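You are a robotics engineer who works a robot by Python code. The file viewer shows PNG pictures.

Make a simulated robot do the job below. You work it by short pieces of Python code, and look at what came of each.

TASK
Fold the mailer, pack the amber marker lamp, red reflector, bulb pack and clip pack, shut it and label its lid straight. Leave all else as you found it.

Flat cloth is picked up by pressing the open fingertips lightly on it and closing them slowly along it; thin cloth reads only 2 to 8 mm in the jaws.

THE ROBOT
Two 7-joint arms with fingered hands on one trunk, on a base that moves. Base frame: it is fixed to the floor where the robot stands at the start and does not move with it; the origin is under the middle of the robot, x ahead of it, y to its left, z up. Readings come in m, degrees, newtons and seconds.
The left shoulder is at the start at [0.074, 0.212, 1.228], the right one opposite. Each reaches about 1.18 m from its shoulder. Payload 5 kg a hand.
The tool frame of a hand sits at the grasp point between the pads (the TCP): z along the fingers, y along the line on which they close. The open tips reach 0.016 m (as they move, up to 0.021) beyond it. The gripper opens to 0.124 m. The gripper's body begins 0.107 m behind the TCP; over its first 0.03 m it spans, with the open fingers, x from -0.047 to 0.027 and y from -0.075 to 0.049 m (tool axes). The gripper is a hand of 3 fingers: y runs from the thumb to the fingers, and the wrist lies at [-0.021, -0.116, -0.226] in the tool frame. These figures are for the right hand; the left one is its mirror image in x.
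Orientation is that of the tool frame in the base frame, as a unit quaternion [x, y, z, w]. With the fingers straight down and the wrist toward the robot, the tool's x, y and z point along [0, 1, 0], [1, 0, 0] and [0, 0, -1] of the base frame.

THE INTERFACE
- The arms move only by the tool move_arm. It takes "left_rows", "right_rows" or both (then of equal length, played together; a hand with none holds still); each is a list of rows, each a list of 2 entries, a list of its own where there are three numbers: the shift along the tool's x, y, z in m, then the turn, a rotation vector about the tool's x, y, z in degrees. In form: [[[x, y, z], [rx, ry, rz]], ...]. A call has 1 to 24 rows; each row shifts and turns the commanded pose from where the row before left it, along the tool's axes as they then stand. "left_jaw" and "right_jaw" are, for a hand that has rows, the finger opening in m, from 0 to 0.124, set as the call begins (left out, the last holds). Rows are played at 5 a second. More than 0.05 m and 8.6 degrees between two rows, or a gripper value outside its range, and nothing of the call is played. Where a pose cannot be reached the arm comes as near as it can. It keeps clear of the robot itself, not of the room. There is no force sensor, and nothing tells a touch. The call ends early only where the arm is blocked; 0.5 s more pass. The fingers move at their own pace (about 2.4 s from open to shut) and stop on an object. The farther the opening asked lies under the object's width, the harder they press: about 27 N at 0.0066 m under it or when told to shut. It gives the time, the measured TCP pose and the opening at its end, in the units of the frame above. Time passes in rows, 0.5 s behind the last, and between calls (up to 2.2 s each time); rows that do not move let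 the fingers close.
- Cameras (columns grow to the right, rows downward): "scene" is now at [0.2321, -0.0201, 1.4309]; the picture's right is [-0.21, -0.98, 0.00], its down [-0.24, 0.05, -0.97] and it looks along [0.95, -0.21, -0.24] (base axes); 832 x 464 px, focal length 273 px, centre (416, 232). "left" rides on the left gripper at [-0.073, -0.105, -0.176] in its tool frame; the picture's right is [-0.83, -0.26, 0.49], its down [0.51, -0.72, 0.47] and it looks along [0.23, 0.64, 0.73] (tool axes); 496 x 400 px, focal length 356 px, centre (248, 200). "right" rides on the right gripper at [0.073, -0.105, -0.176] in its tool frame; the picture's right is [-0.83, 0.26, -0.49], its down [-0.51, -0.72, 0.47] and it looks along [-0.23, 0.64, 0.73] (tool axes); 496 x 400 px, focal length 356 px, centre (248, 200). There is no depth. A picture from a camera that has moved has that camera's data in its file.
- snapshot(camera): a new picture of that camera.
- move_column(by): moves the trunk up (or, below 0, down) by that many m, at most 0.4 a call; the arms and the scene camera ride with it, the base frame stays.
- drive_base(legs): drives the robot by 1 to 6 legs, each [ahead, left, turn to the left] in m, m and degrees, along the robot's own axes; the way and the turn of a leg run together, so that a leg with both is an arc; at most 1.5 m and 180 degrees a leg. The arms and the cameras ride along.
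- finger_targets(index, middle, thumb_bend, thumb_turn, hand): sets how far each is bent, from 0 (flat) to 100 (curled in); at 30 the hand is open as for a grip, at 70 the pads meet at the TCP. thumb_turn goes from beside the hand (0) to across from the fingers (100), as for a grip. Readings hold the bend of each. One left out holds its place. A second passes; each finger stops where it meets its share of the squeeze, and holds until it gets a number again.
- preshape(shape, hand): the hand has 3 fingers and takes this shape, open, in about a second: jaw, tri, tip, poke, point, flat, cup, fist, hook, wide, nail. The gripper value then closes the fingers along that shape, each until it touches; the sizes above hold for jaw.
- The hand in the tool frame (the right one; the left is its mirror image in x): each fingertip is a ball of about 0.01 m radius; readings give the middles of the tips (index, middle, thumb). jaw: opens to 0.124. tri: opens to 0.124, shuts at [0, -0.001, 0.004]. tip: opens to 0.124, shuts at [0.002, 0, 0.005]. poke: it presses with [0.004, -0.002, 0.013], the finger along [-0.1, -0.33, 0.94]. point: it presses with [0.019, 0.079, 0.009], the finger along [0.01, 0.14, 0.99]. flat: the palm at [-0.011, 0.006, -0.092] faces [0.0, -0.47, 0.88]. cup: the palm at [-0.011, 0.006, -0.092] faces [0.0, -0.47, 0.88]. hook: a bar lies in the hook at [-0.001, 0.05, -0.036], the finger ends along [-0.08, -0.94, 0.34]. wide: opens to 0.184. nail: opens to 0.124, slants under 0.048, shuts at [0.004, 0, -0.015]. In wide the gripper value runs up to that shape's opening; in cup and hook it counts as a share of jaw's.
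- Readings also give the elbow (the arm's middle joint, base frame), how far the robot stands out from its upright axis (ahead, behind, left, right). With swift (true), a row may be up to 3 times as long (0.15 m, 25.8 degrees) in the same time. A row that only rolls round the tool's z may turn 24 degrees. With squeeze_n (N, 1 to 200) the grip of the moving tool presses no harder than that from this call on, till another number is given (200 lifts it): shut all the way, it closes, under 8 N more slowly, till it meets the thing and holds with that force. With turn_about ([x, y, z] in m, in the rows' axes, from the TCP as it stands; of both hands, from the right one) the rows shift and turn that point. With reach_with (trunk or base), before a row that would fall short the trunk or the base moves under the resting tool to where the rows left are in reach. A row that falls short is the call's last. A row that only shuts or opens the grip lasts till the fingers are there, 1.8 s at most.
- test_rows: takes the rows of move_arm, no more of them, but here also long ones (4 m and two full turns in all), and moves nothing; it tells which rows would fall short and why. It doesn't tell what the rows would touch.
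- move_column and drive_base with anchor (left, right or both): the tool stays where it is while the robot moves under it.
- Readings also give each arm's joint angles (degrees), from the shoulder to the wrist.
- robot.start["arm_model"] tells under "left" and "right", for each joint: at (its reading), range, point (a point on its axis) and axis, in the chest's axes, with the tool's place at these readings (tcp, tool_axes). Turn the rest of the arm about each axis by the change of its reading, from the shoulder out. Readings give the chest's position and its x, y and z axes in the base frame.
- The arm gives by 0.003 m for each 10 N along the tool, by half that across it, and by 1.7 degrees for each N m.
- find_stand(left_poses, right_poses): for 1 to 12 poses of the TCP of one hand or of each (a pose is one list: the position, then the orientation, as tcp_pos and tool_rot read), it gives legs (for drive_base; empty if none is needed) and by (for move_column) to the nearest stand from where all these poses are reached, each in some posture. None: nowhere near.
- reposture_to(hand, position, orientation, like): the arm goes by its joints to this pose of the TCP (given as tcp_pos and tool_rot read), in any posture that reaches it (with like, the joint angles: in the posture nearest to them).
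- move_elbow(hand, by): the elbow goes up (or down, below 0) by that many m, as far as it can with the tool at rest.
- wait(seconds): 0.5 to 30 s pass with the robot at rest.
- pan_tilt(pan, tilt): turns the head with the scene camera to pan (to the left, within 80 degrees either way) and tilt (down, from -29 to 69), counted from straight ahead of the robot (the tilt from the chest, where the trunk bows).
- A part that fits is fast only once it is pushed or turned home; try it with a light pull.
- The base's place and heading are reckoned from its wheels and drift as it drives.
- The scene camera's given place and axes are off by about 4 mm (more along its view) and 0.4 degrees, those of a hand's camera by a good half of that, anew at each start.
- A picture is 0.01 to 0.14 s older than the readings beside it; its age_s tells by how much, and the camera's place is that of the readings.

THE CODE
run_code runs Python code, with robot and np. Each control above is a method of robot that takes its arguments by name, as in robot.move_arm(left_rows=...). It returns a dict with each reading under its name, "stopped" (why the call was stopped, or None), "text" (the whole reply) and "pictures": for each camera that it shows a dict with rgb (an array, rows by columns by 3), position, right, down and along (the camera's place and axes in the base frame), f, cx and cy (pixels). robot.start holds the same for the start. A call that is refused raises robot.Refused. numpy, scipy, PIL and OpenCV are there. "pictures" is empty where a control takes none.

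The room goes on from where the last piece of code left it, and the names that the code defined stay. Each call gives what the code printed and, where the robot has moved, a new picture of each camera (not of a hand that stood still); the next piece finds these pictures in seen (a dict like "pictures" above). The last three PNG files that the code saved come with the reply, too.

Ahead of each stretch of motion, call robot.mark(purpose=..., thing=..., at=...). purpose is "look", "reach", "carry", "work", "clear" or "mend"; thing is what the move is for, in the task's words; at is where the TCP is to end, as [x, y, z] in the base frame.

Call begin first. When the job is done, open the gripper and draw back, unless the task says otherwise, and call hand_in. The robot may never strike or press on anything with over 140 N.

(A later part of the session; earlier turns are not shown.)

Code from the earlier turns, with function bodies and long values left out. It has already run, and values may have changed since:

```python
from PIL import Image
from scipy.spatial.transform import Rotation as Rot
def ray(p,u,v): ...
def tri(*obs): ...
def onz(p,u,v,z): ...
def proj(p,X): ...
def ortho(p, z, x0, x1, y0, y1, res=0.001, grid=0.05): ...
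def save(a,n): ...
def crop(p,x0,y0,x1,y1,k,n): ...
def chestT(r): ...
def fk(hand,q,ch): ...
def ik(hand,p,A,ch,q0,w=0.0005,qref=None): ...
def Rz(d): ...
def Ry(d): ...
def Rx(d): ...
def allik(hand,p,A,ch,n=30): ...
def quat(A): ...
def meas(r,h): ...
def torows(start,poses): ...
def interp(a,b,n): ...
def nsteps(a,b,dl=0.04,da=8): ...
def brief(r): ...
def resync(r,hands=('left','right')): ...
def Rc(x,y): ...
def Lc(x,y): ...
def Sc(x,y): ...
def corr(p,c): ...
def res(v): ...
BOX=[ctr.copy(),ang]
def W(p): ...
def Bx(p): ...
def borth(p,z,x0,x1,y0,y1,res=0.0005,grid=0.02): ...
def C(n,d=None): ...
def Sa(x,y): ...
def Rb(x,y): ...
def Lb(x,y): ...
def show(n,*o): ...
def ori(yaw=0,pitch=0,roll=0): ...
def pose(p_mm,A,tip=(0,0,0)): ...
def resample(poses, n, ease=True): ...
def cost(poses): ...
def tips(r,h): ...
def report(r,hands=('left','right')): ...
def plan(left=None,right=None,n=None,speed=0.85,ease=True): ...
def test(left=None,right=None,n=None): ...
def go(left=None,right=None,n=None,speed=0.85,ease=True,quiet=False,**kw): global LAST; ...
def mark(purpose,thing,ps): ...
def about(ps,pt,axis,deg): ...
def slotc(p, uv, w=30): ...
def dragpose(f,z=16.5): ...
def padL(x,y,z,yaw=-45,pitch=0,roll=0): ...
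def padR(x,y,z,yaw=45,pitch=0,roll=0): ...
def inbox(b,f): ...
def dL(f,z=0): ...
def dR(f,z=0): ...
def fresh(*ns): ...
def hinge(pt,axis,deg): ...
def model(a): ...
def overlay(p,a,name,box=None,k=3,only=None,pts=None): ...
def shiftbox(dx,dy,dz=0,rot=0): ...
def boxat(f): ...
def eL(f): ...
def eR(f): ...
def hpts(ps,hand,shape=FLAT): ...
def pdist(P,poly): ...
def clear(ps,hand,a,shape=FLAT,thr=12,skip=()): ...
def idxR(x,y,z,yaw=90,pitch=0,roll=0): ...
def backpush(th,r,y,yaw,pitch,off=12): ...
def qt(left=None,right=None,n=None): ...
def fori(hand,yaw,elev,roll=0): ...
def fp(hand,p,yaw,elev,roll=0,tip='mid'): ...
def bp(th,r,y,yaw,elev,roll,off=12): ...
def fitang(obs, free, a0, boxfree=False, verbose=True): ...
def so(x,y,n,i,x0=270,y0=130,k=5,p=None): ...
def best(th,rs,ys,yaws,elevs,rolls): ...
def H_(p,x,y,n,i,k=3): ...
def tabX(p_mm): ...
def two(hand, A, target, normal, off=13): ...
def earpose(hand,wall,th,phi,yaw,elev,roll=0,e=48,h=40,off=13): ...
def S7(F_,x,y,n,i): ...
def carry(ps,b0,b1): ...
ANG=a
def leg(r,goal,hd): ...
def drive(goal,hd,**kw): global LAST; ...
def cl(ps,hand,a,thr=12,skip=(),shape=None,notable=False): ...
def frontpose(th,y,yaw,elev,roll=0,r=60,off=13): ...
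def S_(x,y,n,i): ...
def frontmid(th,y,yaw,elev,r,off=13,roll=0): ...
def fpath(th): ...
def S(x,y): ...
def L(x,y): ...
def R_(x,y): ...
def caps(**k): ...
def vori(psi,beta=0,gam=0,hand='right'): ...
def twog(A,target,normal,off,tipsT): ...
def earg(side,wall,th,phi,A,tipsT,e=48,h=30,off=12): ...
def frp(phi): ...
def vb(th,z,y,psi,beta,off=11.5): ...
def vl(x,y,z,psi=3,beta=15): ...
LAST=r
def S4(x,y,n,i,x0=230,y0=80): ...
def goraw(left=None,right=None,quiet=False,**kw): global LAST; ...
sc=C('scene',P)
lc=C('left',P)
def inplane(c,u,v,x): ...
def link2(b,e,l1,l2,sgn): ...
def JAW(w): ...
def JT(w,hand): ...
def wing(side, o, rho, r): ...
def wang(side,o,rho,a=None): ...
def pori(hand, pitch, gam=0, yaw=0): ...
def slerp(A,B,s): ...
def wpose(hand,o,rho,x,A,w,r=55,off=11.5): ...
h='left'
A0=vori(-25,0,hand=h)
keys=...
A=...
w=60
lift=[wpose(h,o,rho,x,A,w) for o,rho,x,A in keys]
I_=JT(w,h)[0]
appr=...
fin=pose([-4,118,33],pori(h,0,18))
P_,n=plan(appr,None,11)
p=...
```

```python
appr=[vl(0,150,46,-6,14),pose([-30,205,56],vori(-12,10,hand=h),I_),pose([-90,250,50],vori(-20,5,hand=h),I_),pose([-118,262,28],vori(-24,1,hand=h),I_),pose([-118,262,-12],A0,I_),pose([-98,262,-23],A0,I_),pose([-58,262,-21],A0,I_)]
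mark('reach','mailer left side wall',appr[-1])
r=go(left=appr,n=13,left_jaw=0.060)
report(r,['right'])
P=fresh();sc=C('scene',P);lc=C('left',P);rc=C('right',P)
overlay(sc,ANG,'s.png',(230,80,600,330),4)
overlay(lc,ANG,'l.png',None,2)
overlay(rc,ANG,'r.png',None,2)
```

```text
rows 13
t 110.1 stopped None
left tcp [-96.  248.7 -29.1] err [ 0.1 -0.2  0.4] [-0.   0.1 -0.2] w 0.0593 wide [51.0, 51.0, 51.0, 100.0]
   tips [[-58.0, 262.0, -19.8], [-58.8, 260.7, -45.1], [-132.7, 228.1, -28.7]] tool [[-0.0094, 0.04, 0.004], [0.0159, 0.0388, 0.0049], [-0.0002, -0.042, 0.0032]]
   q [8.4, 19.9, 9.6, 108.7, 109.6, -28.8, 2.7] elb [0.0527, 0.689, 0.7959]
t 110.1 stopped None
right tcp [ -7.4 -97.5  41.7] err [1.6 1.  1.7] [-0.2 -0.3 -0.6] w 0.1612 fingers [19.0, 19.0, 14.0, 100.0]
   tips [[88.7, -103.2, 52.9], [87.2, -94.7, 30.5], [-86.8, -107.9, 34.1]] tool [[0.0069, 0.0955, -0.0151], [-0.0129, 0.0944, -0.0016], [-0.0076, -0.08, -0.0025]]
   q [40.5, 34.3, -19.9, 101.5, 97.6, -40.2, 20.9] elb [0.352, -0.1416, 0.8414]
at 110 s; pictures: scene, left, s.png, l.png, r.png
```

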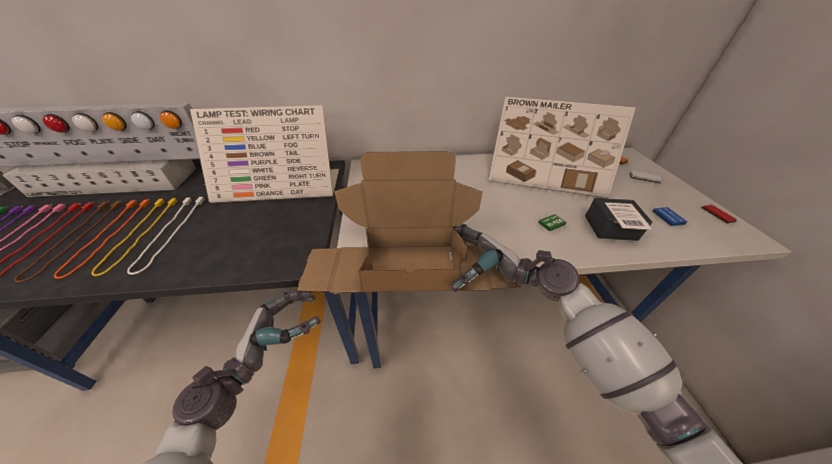

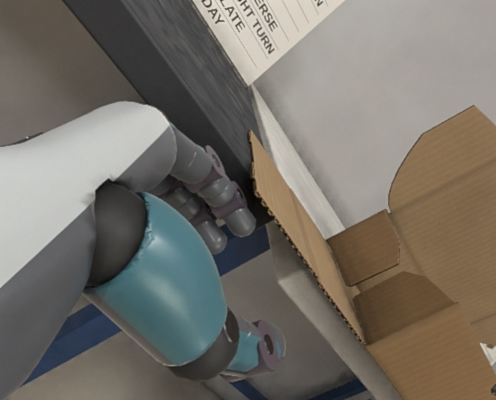

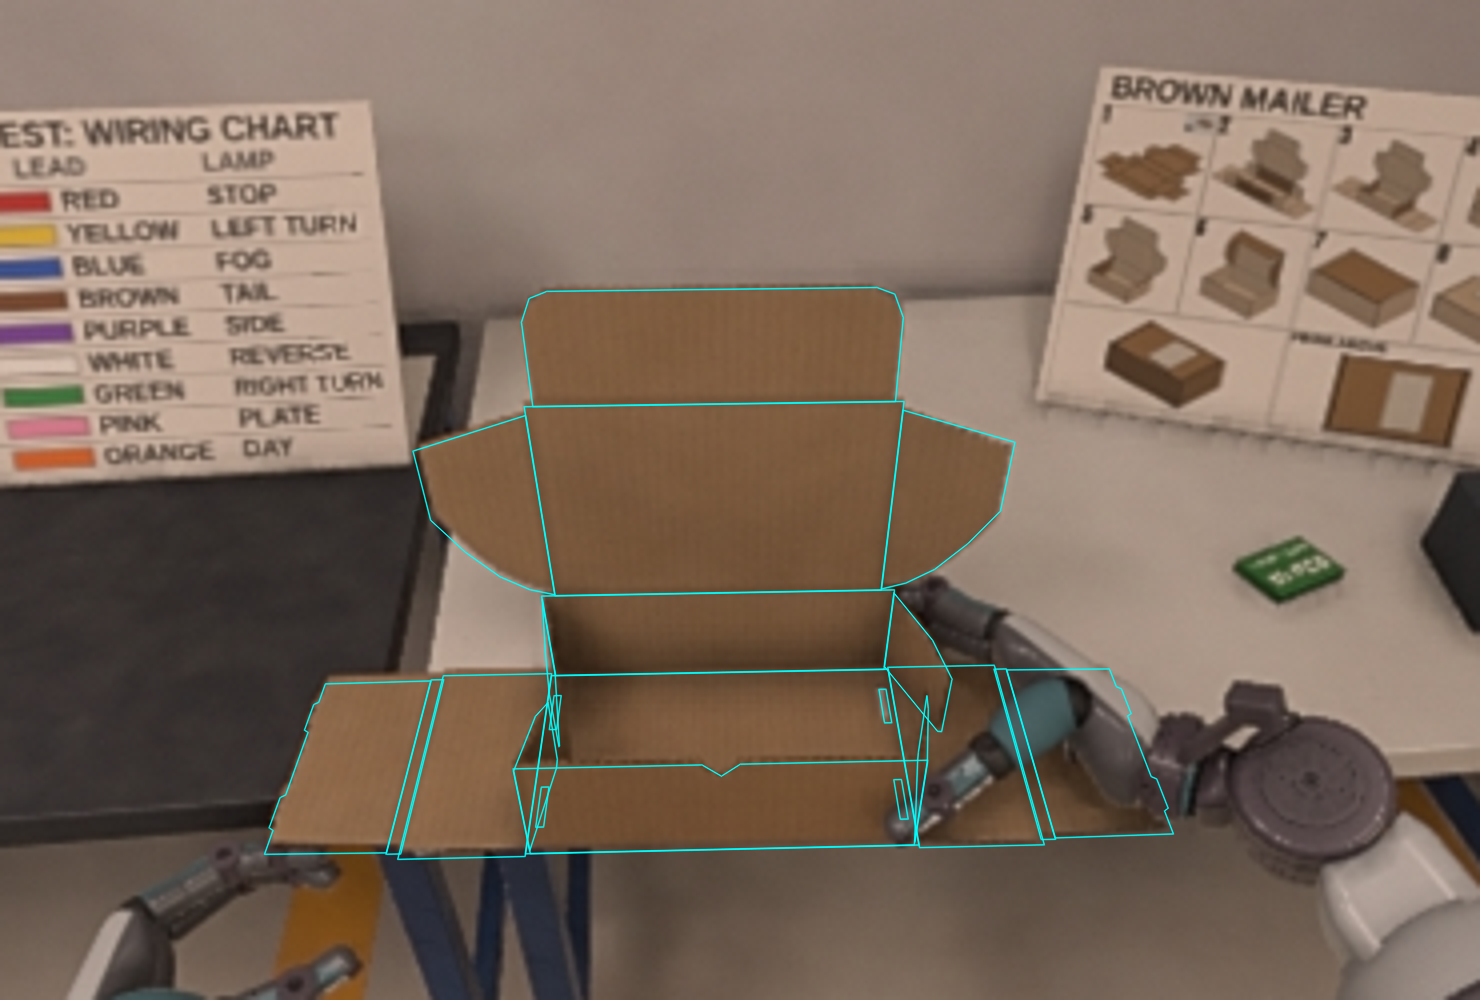

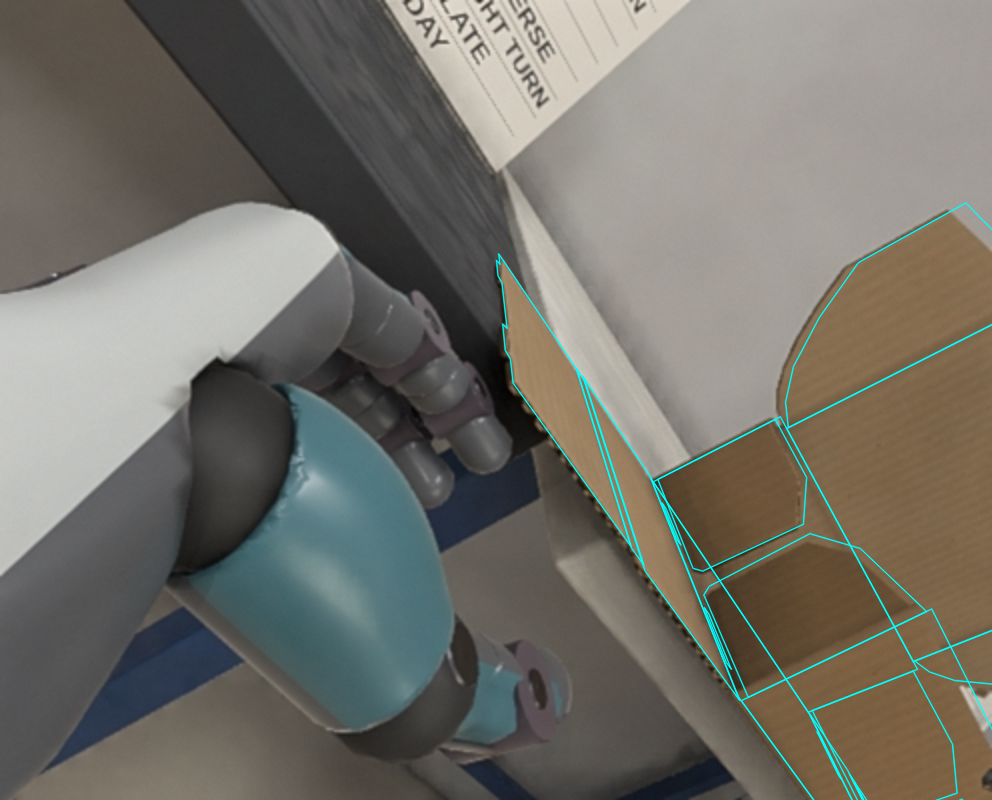

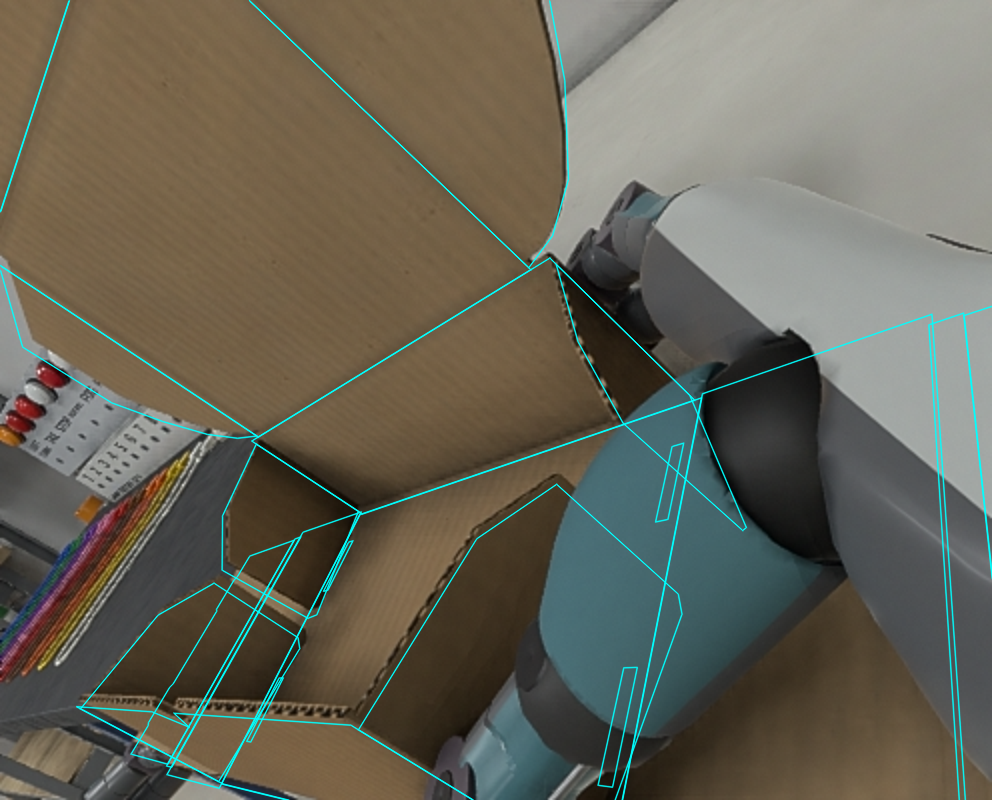

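```python
shiftbox(2,0,0,-0.6);ANG.update(eFL=104,eBL=100)
A0=vori(-25,0,hand=h);A1=pori(h,50,25)
keys=[(-1,0,-57,A0),(8,2,-55,A0),(20,6,-53,slerp(A0,A1,.08)),(35,12,-42,slerp(A0,A1,.22)),(50,18,-30,slerp(A0,A1,.42)),(65,24,-20,slerp(A0,A1,.62)),(78,29,-14,slerp(A0,A1,.8)),(90,35,-10,A1),
      (90,55,-6,pori(h,38,20)),(90,75,-4,pori(h,26,15)),(90,95,-4,pori(h,16,12)),(90,110,-4,pori(h,11,10))]
lift=[wpose(h,o,rho,x,A,w) for o,rho,x,A in keys]
mark('work','mailer left side wall',lift[7])
r=go(left=lift[:5],n=8)
report(r,['right'])
P=fresh();sc=C('scene',P);lc=C('left',P);rc=C('right',P)
a=wang('L',50,18)
overlay(sc,a,'s.png',(230,80,600,330),4)
overlay(lc,a,'l.png',None,2)
overlay(rc,a,'r.png',None,2)
```

```text
rows 8
t 112.2 stopped None
left tcp [-56.1 213.4  80.3] err [ 0.4  0.8 -2.1] [ 0.1 -0.1 -0.3] w 0.0593 wide [51.0, 51.0, 51.0, 100.0]
   tips [[-30.0, 207.4, 110.1], [-16.6, 217.1, 93.7], [-87.1, 208.2, 52.3]] tool [[-0.0084, 0.0388, 0.0052], [0.0149, 0.0388, 0.0047], [-0.0002, -0.042, 0.0032]]
   q [23.1, 20.8, 11.6, 108.0, 111.5, -47.6, -31.5] elb [0.1665, 0.7066, 0.7854]
t 112.2 stopped None
right tcp [ -9.7 -96.3  43.6] err [0.3 2.3 3.6] [-0.2 -0.1 -0.5] w 0.1611 fingers [19.0, 19.0, 14.0, 100.0]
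   tips [[86.5, -101.1, 54.7], [85.5, -90.9, 31.4], [-88.9, -107.4, 36.0]] tool [[0.0069, 0.0955, -0.0151], [-0.0135, 0.0951, 0.0001], [-0.0076, -0.08, -0.0025]]
   q [40.5, 34.2, -19.9, 101.4, 97.7, -40.2, 20.7] elb [0.3544, -0.1426, 0.8439]
at 112 s; pictures: scene, left, s.png, l.png, r.png
```

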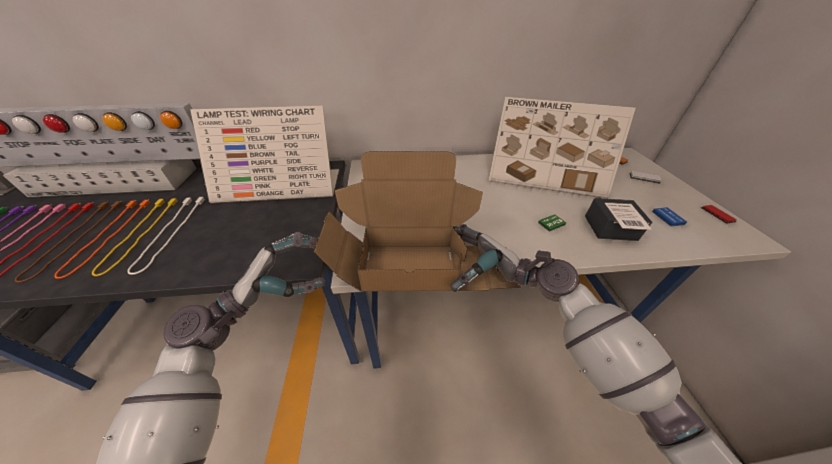

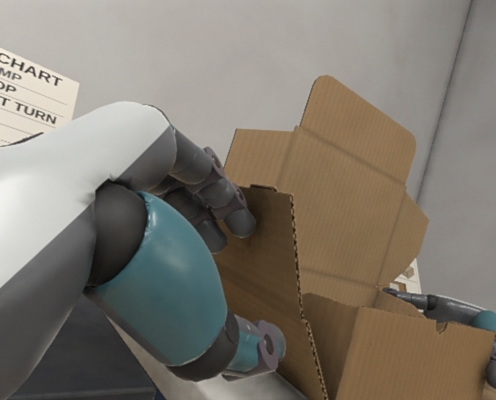

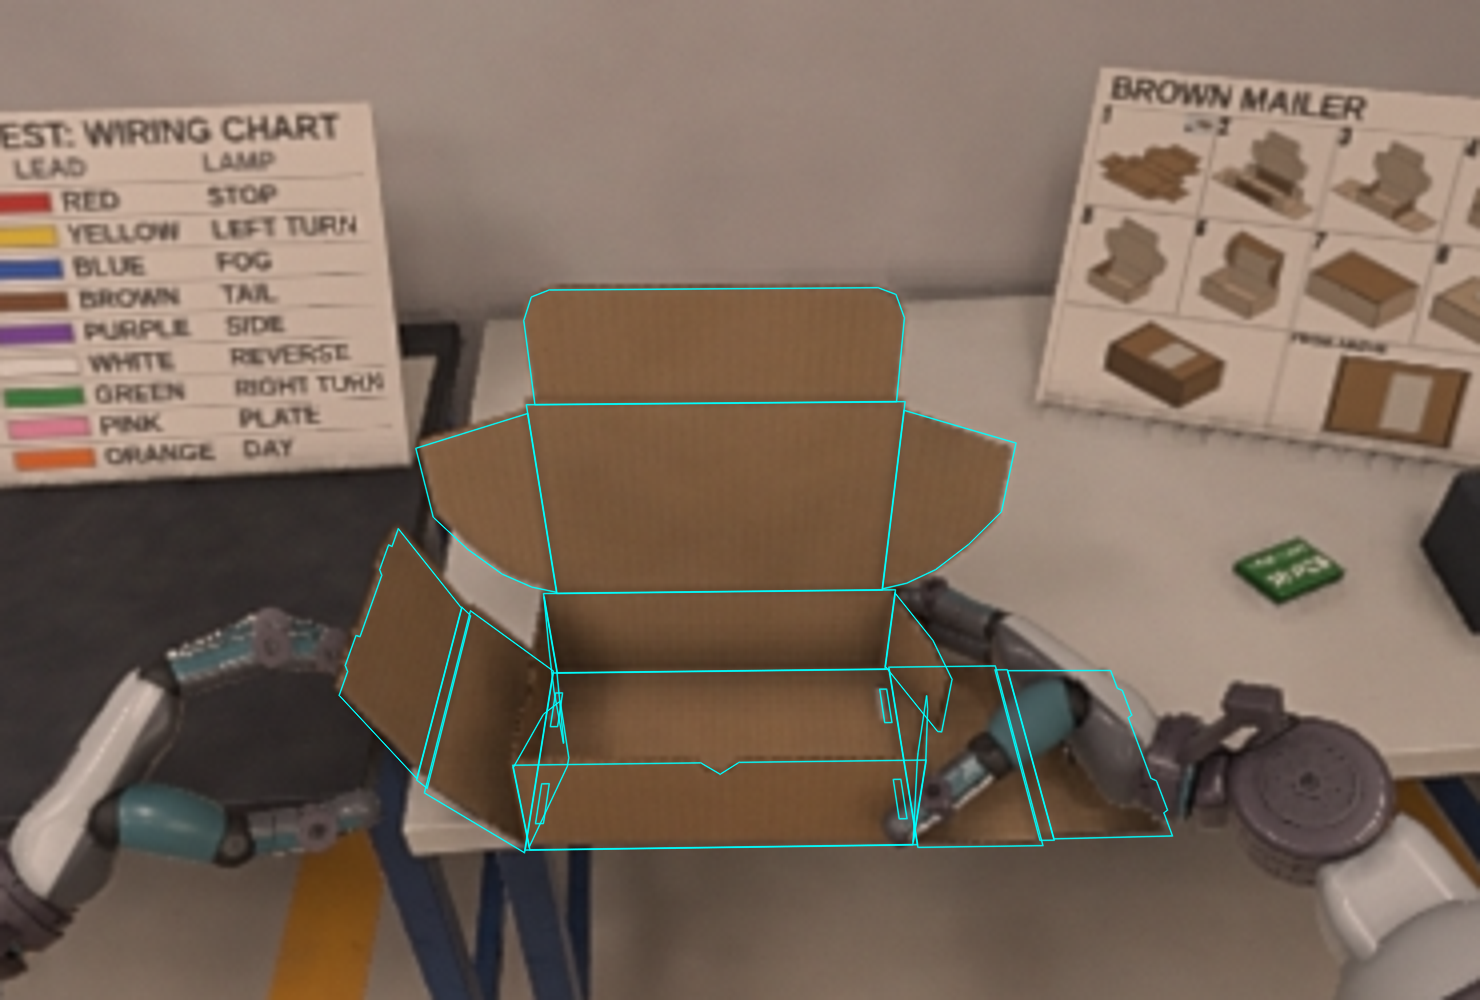

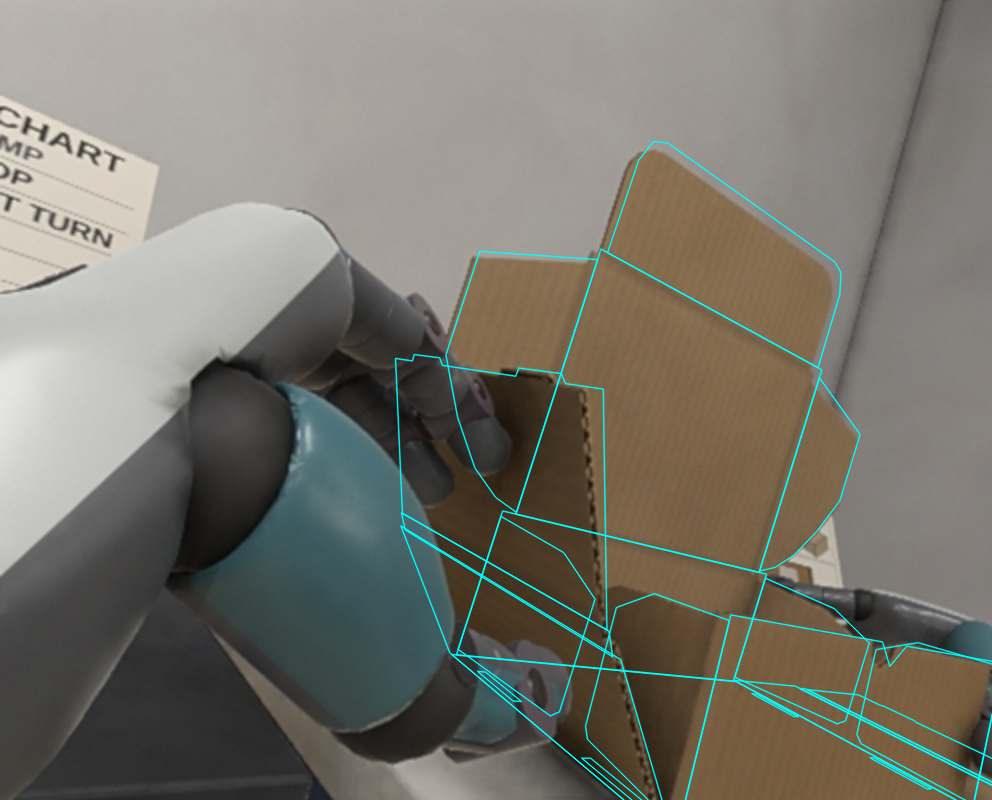

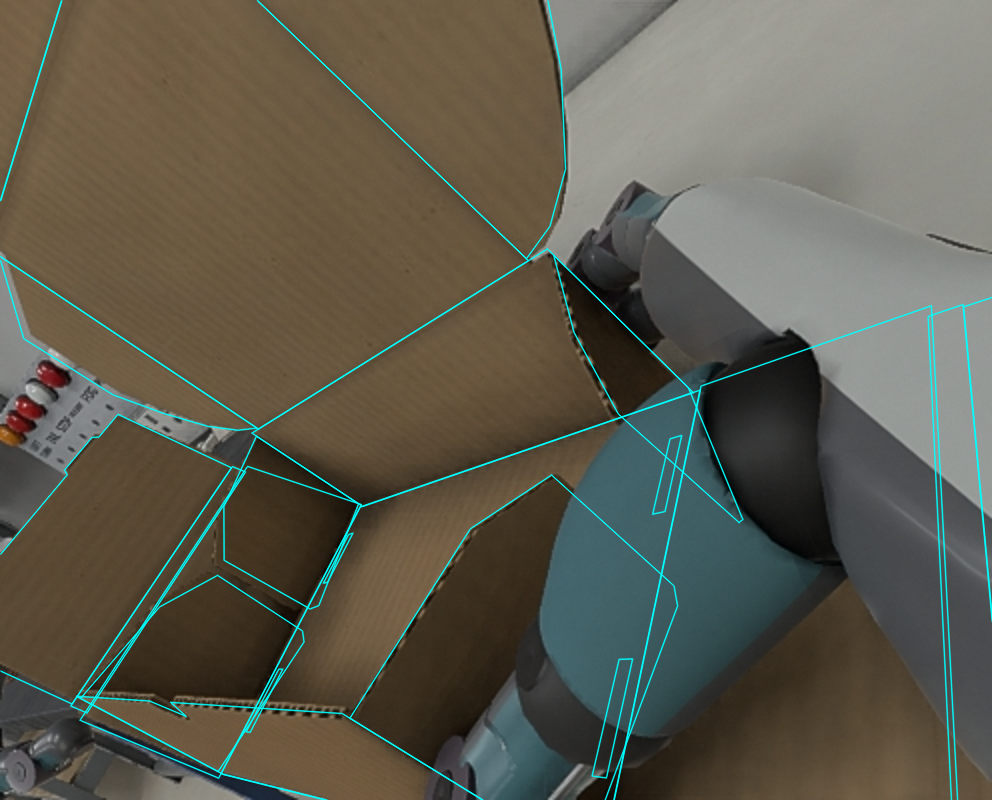

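```python
ANG.update(eFL=90,eBL=90)
mark('work','mailer left side wall',lift[-1])
print(qt(left=lift[5:]))
r=go(left=lift[5:],n=16)
report(r,['right'])
P=fresh();sc=C('scene',P);lc=C('left',P);rc=C('right',P)
a=wang('L',90,110)
overlay(sc,a,'s.png',(230,80,600,330),4)
overlay(lc,a,'l.png',None,2)
overlay(rc,a,'r.png',None,2)
```

```text
(16, 'ok')
rows 16
t 115.8 stopped None
left tcp [-3.8 97.8 71.4] err [ 1.  -0.9 -0.4] [-0.2  0.2 -0.1] w 0.06 wide [50.0, 51.0, 51.0, 100.0]
   tips [[-12.2, 56.7, 73.3], [11.7, 59.3, 77.0], [-3.4, 138.4, 60.1]] tool [[-0.0094, 0.0407, 0.0045], [0.0149, 0.0388, 0.0047], [-0.0002, -0.042, 0.0032]]
   q [60.9, 32.2, -23.4, 103.8, 79.6, -82.2, -53.6] elb [0.4178, 0.7895, 0.8989]
t 115.8 stopped None
right tcp [ -9.7 -96.6  43.4] err [0.2 2.  3.4] [-0.2 -0.1 -0.5] w 0.1615 fingers [19.0, 19.0, 14.0, 100.0]
   tips [[86.5, -101.4, 54.5], [85.6, -93.0, 31.3], [-90.5, -107.5, 35.6]] tool [[0.0069, 0.0955, -0.0151], [-0.0138, 0.0951, -0.0016], [-0.0077, -0.0815, -0.0021]]
   q [40.5, 34.2, -19.9, 101.3, 97.7, -40.3, 20.7] elb [0.3544, -0.1426, 0.8439]
at 116 s; pictures: scene, left, s.png, l.png, r.png
```

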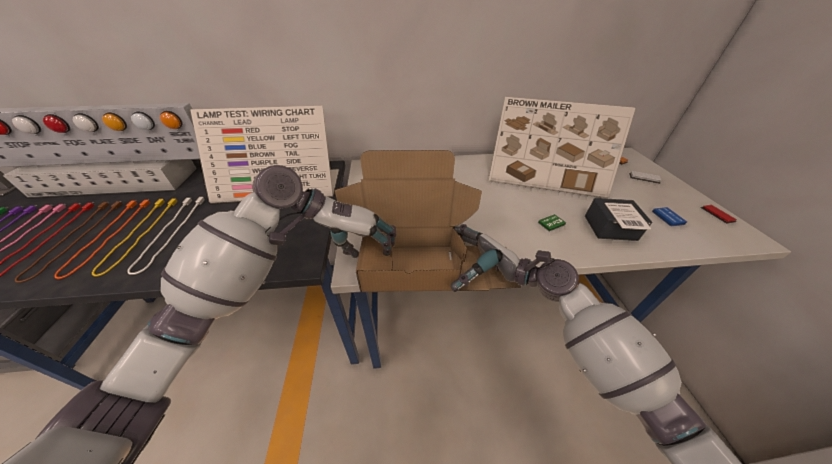

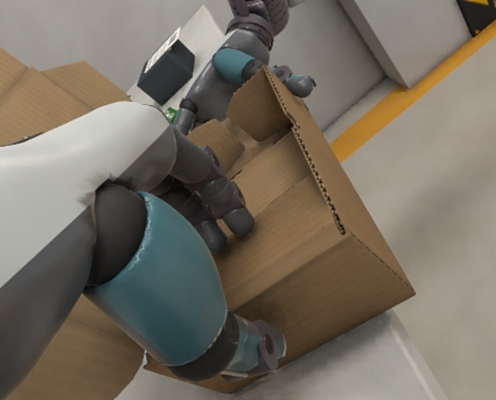

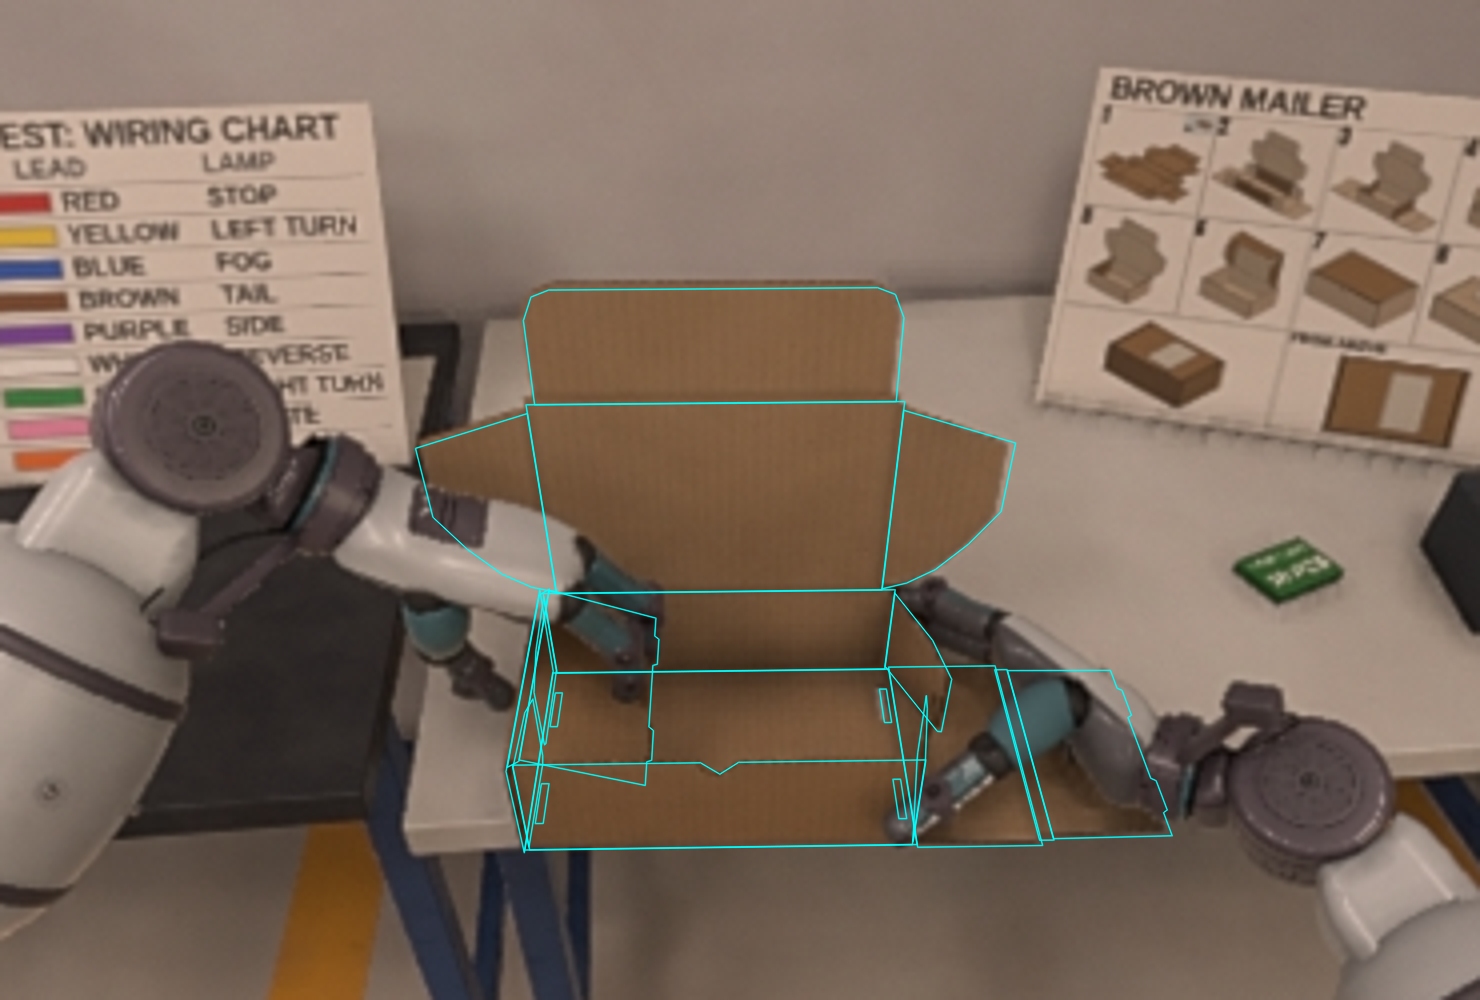

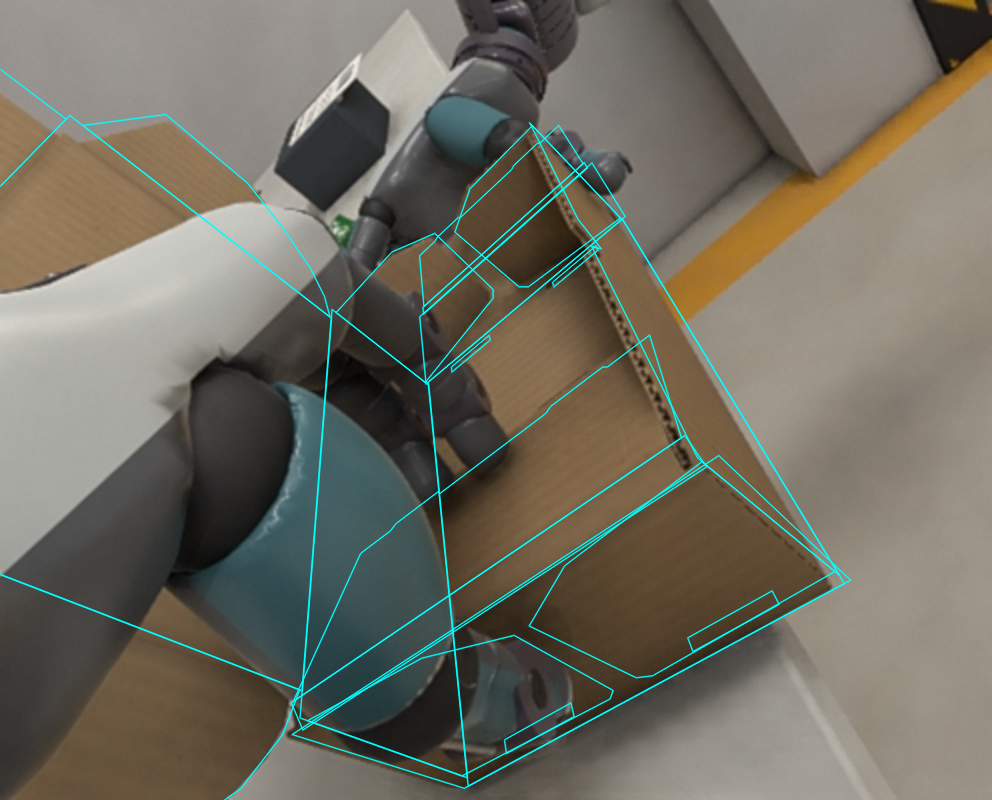

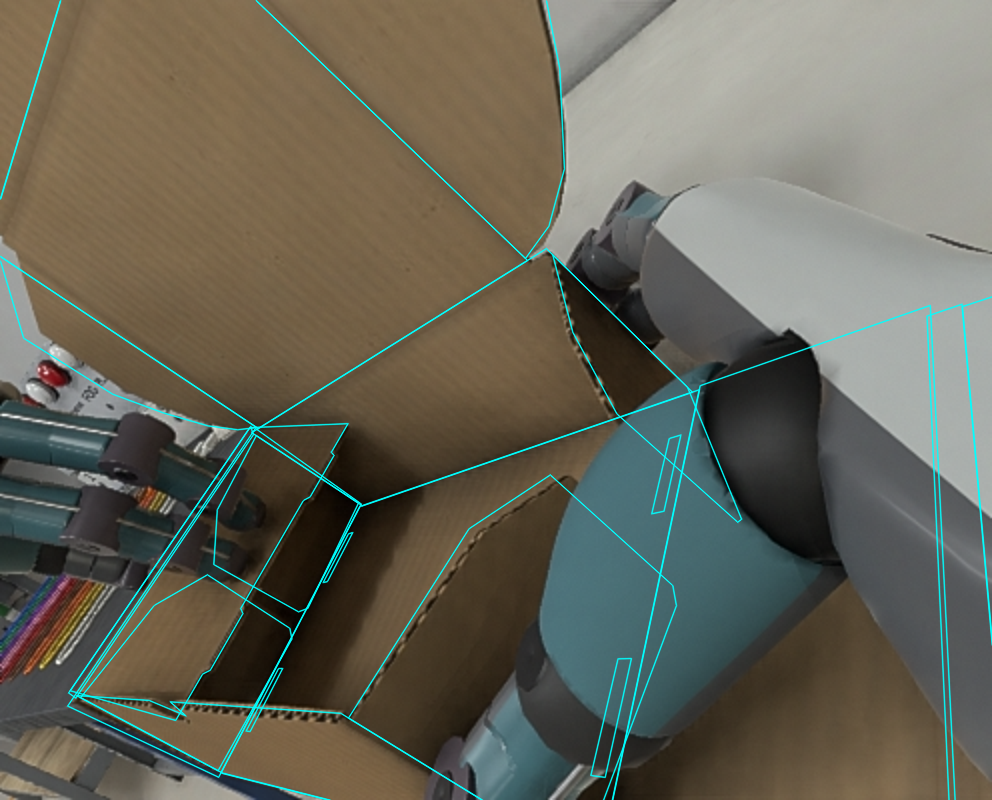

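```python
def wclose(hand,rho,x,A,r=55,ty=134.5):
    sy=1 if hand=='left' else -1
    ws=np.arange(70,-10,-1.)
    best=min(ws,key=lambda w_:abs(sy*Bx((lambda p:p[0]+p[1]@JT(max(w_,0),hand)[2])(wpose(hand,90,rho,x,A,max(w_,0),r)))[1]*1000-ty))
    return best,wpose(hand,90,rho,x,A,max(best,0),r)
CL=[]
for rho,pt in ((120,8),(130,6),(140,4),(150,2),(160,0),(170,0),(180,0)):
    w_,p=wclose(h,rho,-4,pori(h,pt,10),r=52);CL.append(p)
    print(rho,w_,(Bx(p[0])*1000).round(),[(Bx(p[0]+p[1]@t)*1000).round().tolist() for t in JT(w_,h)],cl(p,h,wang('L',90,rho),shape=JAW(w_),thr=6))
print(qt(left=CL))
```

```text
120 51.0 [-5. 99. 66.] [[-13.0, 63.0, 65.0], [11.0, 63.0, 69.0], [-5.0, 134.0, 58.0]] [(1, 'idx2', 'iL'), (1, 'th2', 'oL'), (4, 'th2', 'eFL'), (5, 'mid2', 'iL')]
130 48.0 [ -5. 100.  58.] [[-13.0, 66.0, 55.0], [11.0, 66.0, 60.0], [-5.0, 135.0, 51.0]] [(2, 'idx2', 'iL'), (2, 'th2', 'oL'), (4, 'mid2', 'iL'), (5, 'th2', 'eFL')]
140 43.0 [ -6. 102.  50.] [[-14.0, 70.0, 47.0], [11.0, 71.0, 51.0], [-5.0, 134.0, 45.0]] [(1, 'th2', 'oL'), (2, 'idx2', 'iL'), (4, 'mid2', 'iL'), (4, 'th2', 'eFL')]
150 37.0 [ -6. 105.  43.] [[-14.0, 77.0, 39.0], [10.0, 77.0, 43.0], [-6.0, 135.0, 39.0]] [(1, 'idx2', 'iL'), (2, 'th2', 'oL'), (3, 'mid2', 'iL'), (5, 'th2', 'eFL')]
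160 30.0 [ -7. 109.  38.] [[-15.0, 84.0, 32.0], [10.0, 84.0, 36.0], [-6.0, 135.0, 35.0]] [(1, 'idx2', 'iL'), (2, 'th2', 'oL'), (3, 'mid2', 'iL'), (5, 'th2', 'eFL')]
170 21.0 [ -8. 113.  32.] [[-15.0, 92.0, 27.0], [9.0, 92.0, 31.0], [-7.0, 134.0, 29.0]] [(1, 'idx2', 'iL'), (1, 'th2', 'oL'), (2, 'mid2', 'iL'), (4, 'th2', 'eFL')]
180 12.0 [ -8. 117.  29.] [[-16.0, 102.0, 23.0], [8.0, 101.0, 27.0], [-8.0, 134.0, 25.0]] [(1, 'idx2', 'iL'), (1, 'mid2', 'iL'), (1, 'th2', 'oL'), (4, 'th2', 'eFL')]
(3, 'ok')
at 116 s; pictures: scene
```

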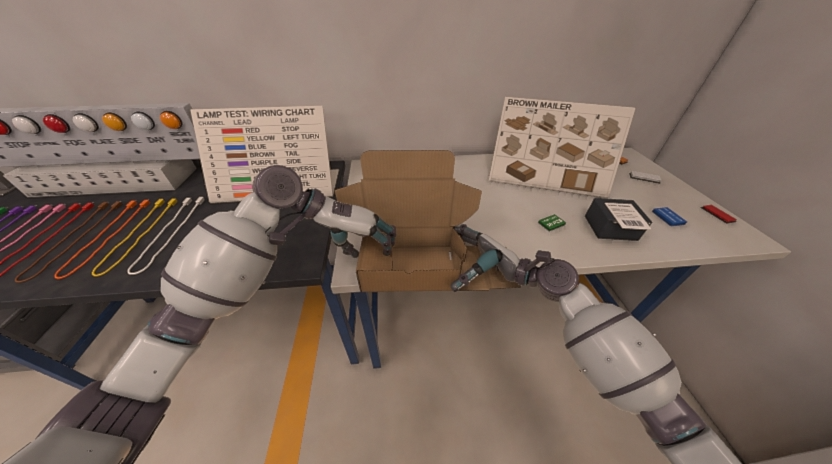

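```python
mark('work','mailer left inner wall',CL[-1])
r=goraw(left=CL[:3],left_jaw=0.044,quiet=True);report(r,['left'])
r=goraw(left=CL[3:]+[CL[-1]]*2,left_jaw=0.004)
print(r['text'])
P=fresh();sc=C('scene',P);lc=C('left',P);rc=C('right',P)
a=wang('L',90,180)
overlay(sc,a,'s.png',(230,80,600,330),4)
overlay(lc,a,'l.png',None,2,only=('oL','sL','front'))
overlay(rc,a,'r.png',(0,180,260,400),5,only=('iL','slotFL','slotBL'))
```

```text
t 116.9 stopped None
left tcp [ -4.7 100.7  48.6] err [ 1.2 -1.6 -1.5] [-0.2 -0.1 -0.1] w 0.0491 wide [54.0, 55.0, 55.0, 100.0]
   tips [[-11.9, 65.3, 45.1], [10.9, 67.2, 50.0], [-5.1, 132.9, 42.5]] tool [[-0.0082, 0.035, 0.0048], [0.0152, 0.0335, 0.0038], [-0.001, -0.0326, 0.0036]]
   q [62.3, 32.6, -27.4, 104.1, 74.5, -84.1, -51.9] elb [0.4228, 0.7913, 0.9063]
t 118.6 stopped None
left tcp [ -7.6 117.3  28.8] err [ 0.8 -0.2  0.1] [-0.1  0.1 -0.2] w 0.031 wide [62.0, 62.0, 62.0, 100.0]
   tips [[-15.2, 95.1, 22.9], [8.4, 94.9, 28.2], [-8.7, 135.5, 26.8]] tool [[-0.0086, 0.0222, 0.0045], [0.0156, 0.0224, 0.0035], [-0.0013, -0.0182, 0.0018]]
   q [61.9, 33.9, -29.0, 104.1, 71.9, -84.5, -52.5] elb [0.4164, 0.7985, 0.9078]
right tcp [ -9.8 -96.   43.3] err [0.1 2.7 3.3] [-0.2 -0.1 -0.5] w 0.1615 fingers [19.0, 19.0, 14.0, 100.0]
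   tips [[86.4, -100.7, 54.3], [85.4, -92.3, 31.1], [-90.6, -106.9, 35.6]] tool [[0.0069, 0.0955, -0.0151], [-0.0138, 0.0951, -0.0016], [-0.0077, -0.0815, -0.0021]]
   q [40.5, 34.2, -19.9, 101.3, 97.7, -40.3, 20.7] elb [0.3544, -0.1426, 0.8439]
time_s: 118.6
left_tcp_pos: [0.8108, 0.4961, 0.8493]
left_tool_rot: [0.995, 0.047, 0.088, -0.003]
left_width: 0.031
left_shape: wide
left_bend: [62.0, 62.0, 62.0, 100.0]
left_fingertips: [[-0.0086, 0.0222, 0.0045], [0.0156, 0.0224, 0.0035], [-0.0013, -0.0182, 0.0018]]
left_joint angles: [61.9, 33.9, -29.0, 104.1, 71.9, -84.5, -52.5]
left_elbow: [0.4164, 0.7985, 0.9078]
right_tcp_pos: [0.828, 0.2835, 0.8638]
right_tool_rot: [0.5, 0.603, 0.401, -0.475]
right_width: 0.1615
right_shape: fingers
right_bend: [19.0, 19.0, 14.0, 100.0]
right_fingertips: [[0.0069, 0.0955, -0.0151], [-0.0138, 0.0951, -0.0016], [-0.0077, -0.0815, -0.0021]]
right_joint angles: [40.5, 34.2, -19.9, 101.3, 97.7, -40.3, 20.7]
right_elbow: [0.3544, -0.1426, 0.8439]
left joints allow a turn about the tool's z of: [150.0, -180.0]
trunk travel left (down, up): [-0.423, 0.141]
robot x, y, heading: [0.1241, 0.3144, 4.5]
stands out: [0.81, 0.263, 0.559, 0.563]
chest position: [0.1814, 0.3159, 1.2384]
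chest axes: [[0.8804, 0.0658, -0.4696], [-0.0745, 0.9972, 0.0001], [0.4683, 0.0349, 0.8829]]
head pan, tilt: [0.1, 42.1]
at 119 s; pictures: scene, left, s.png, l.png, r.png
```

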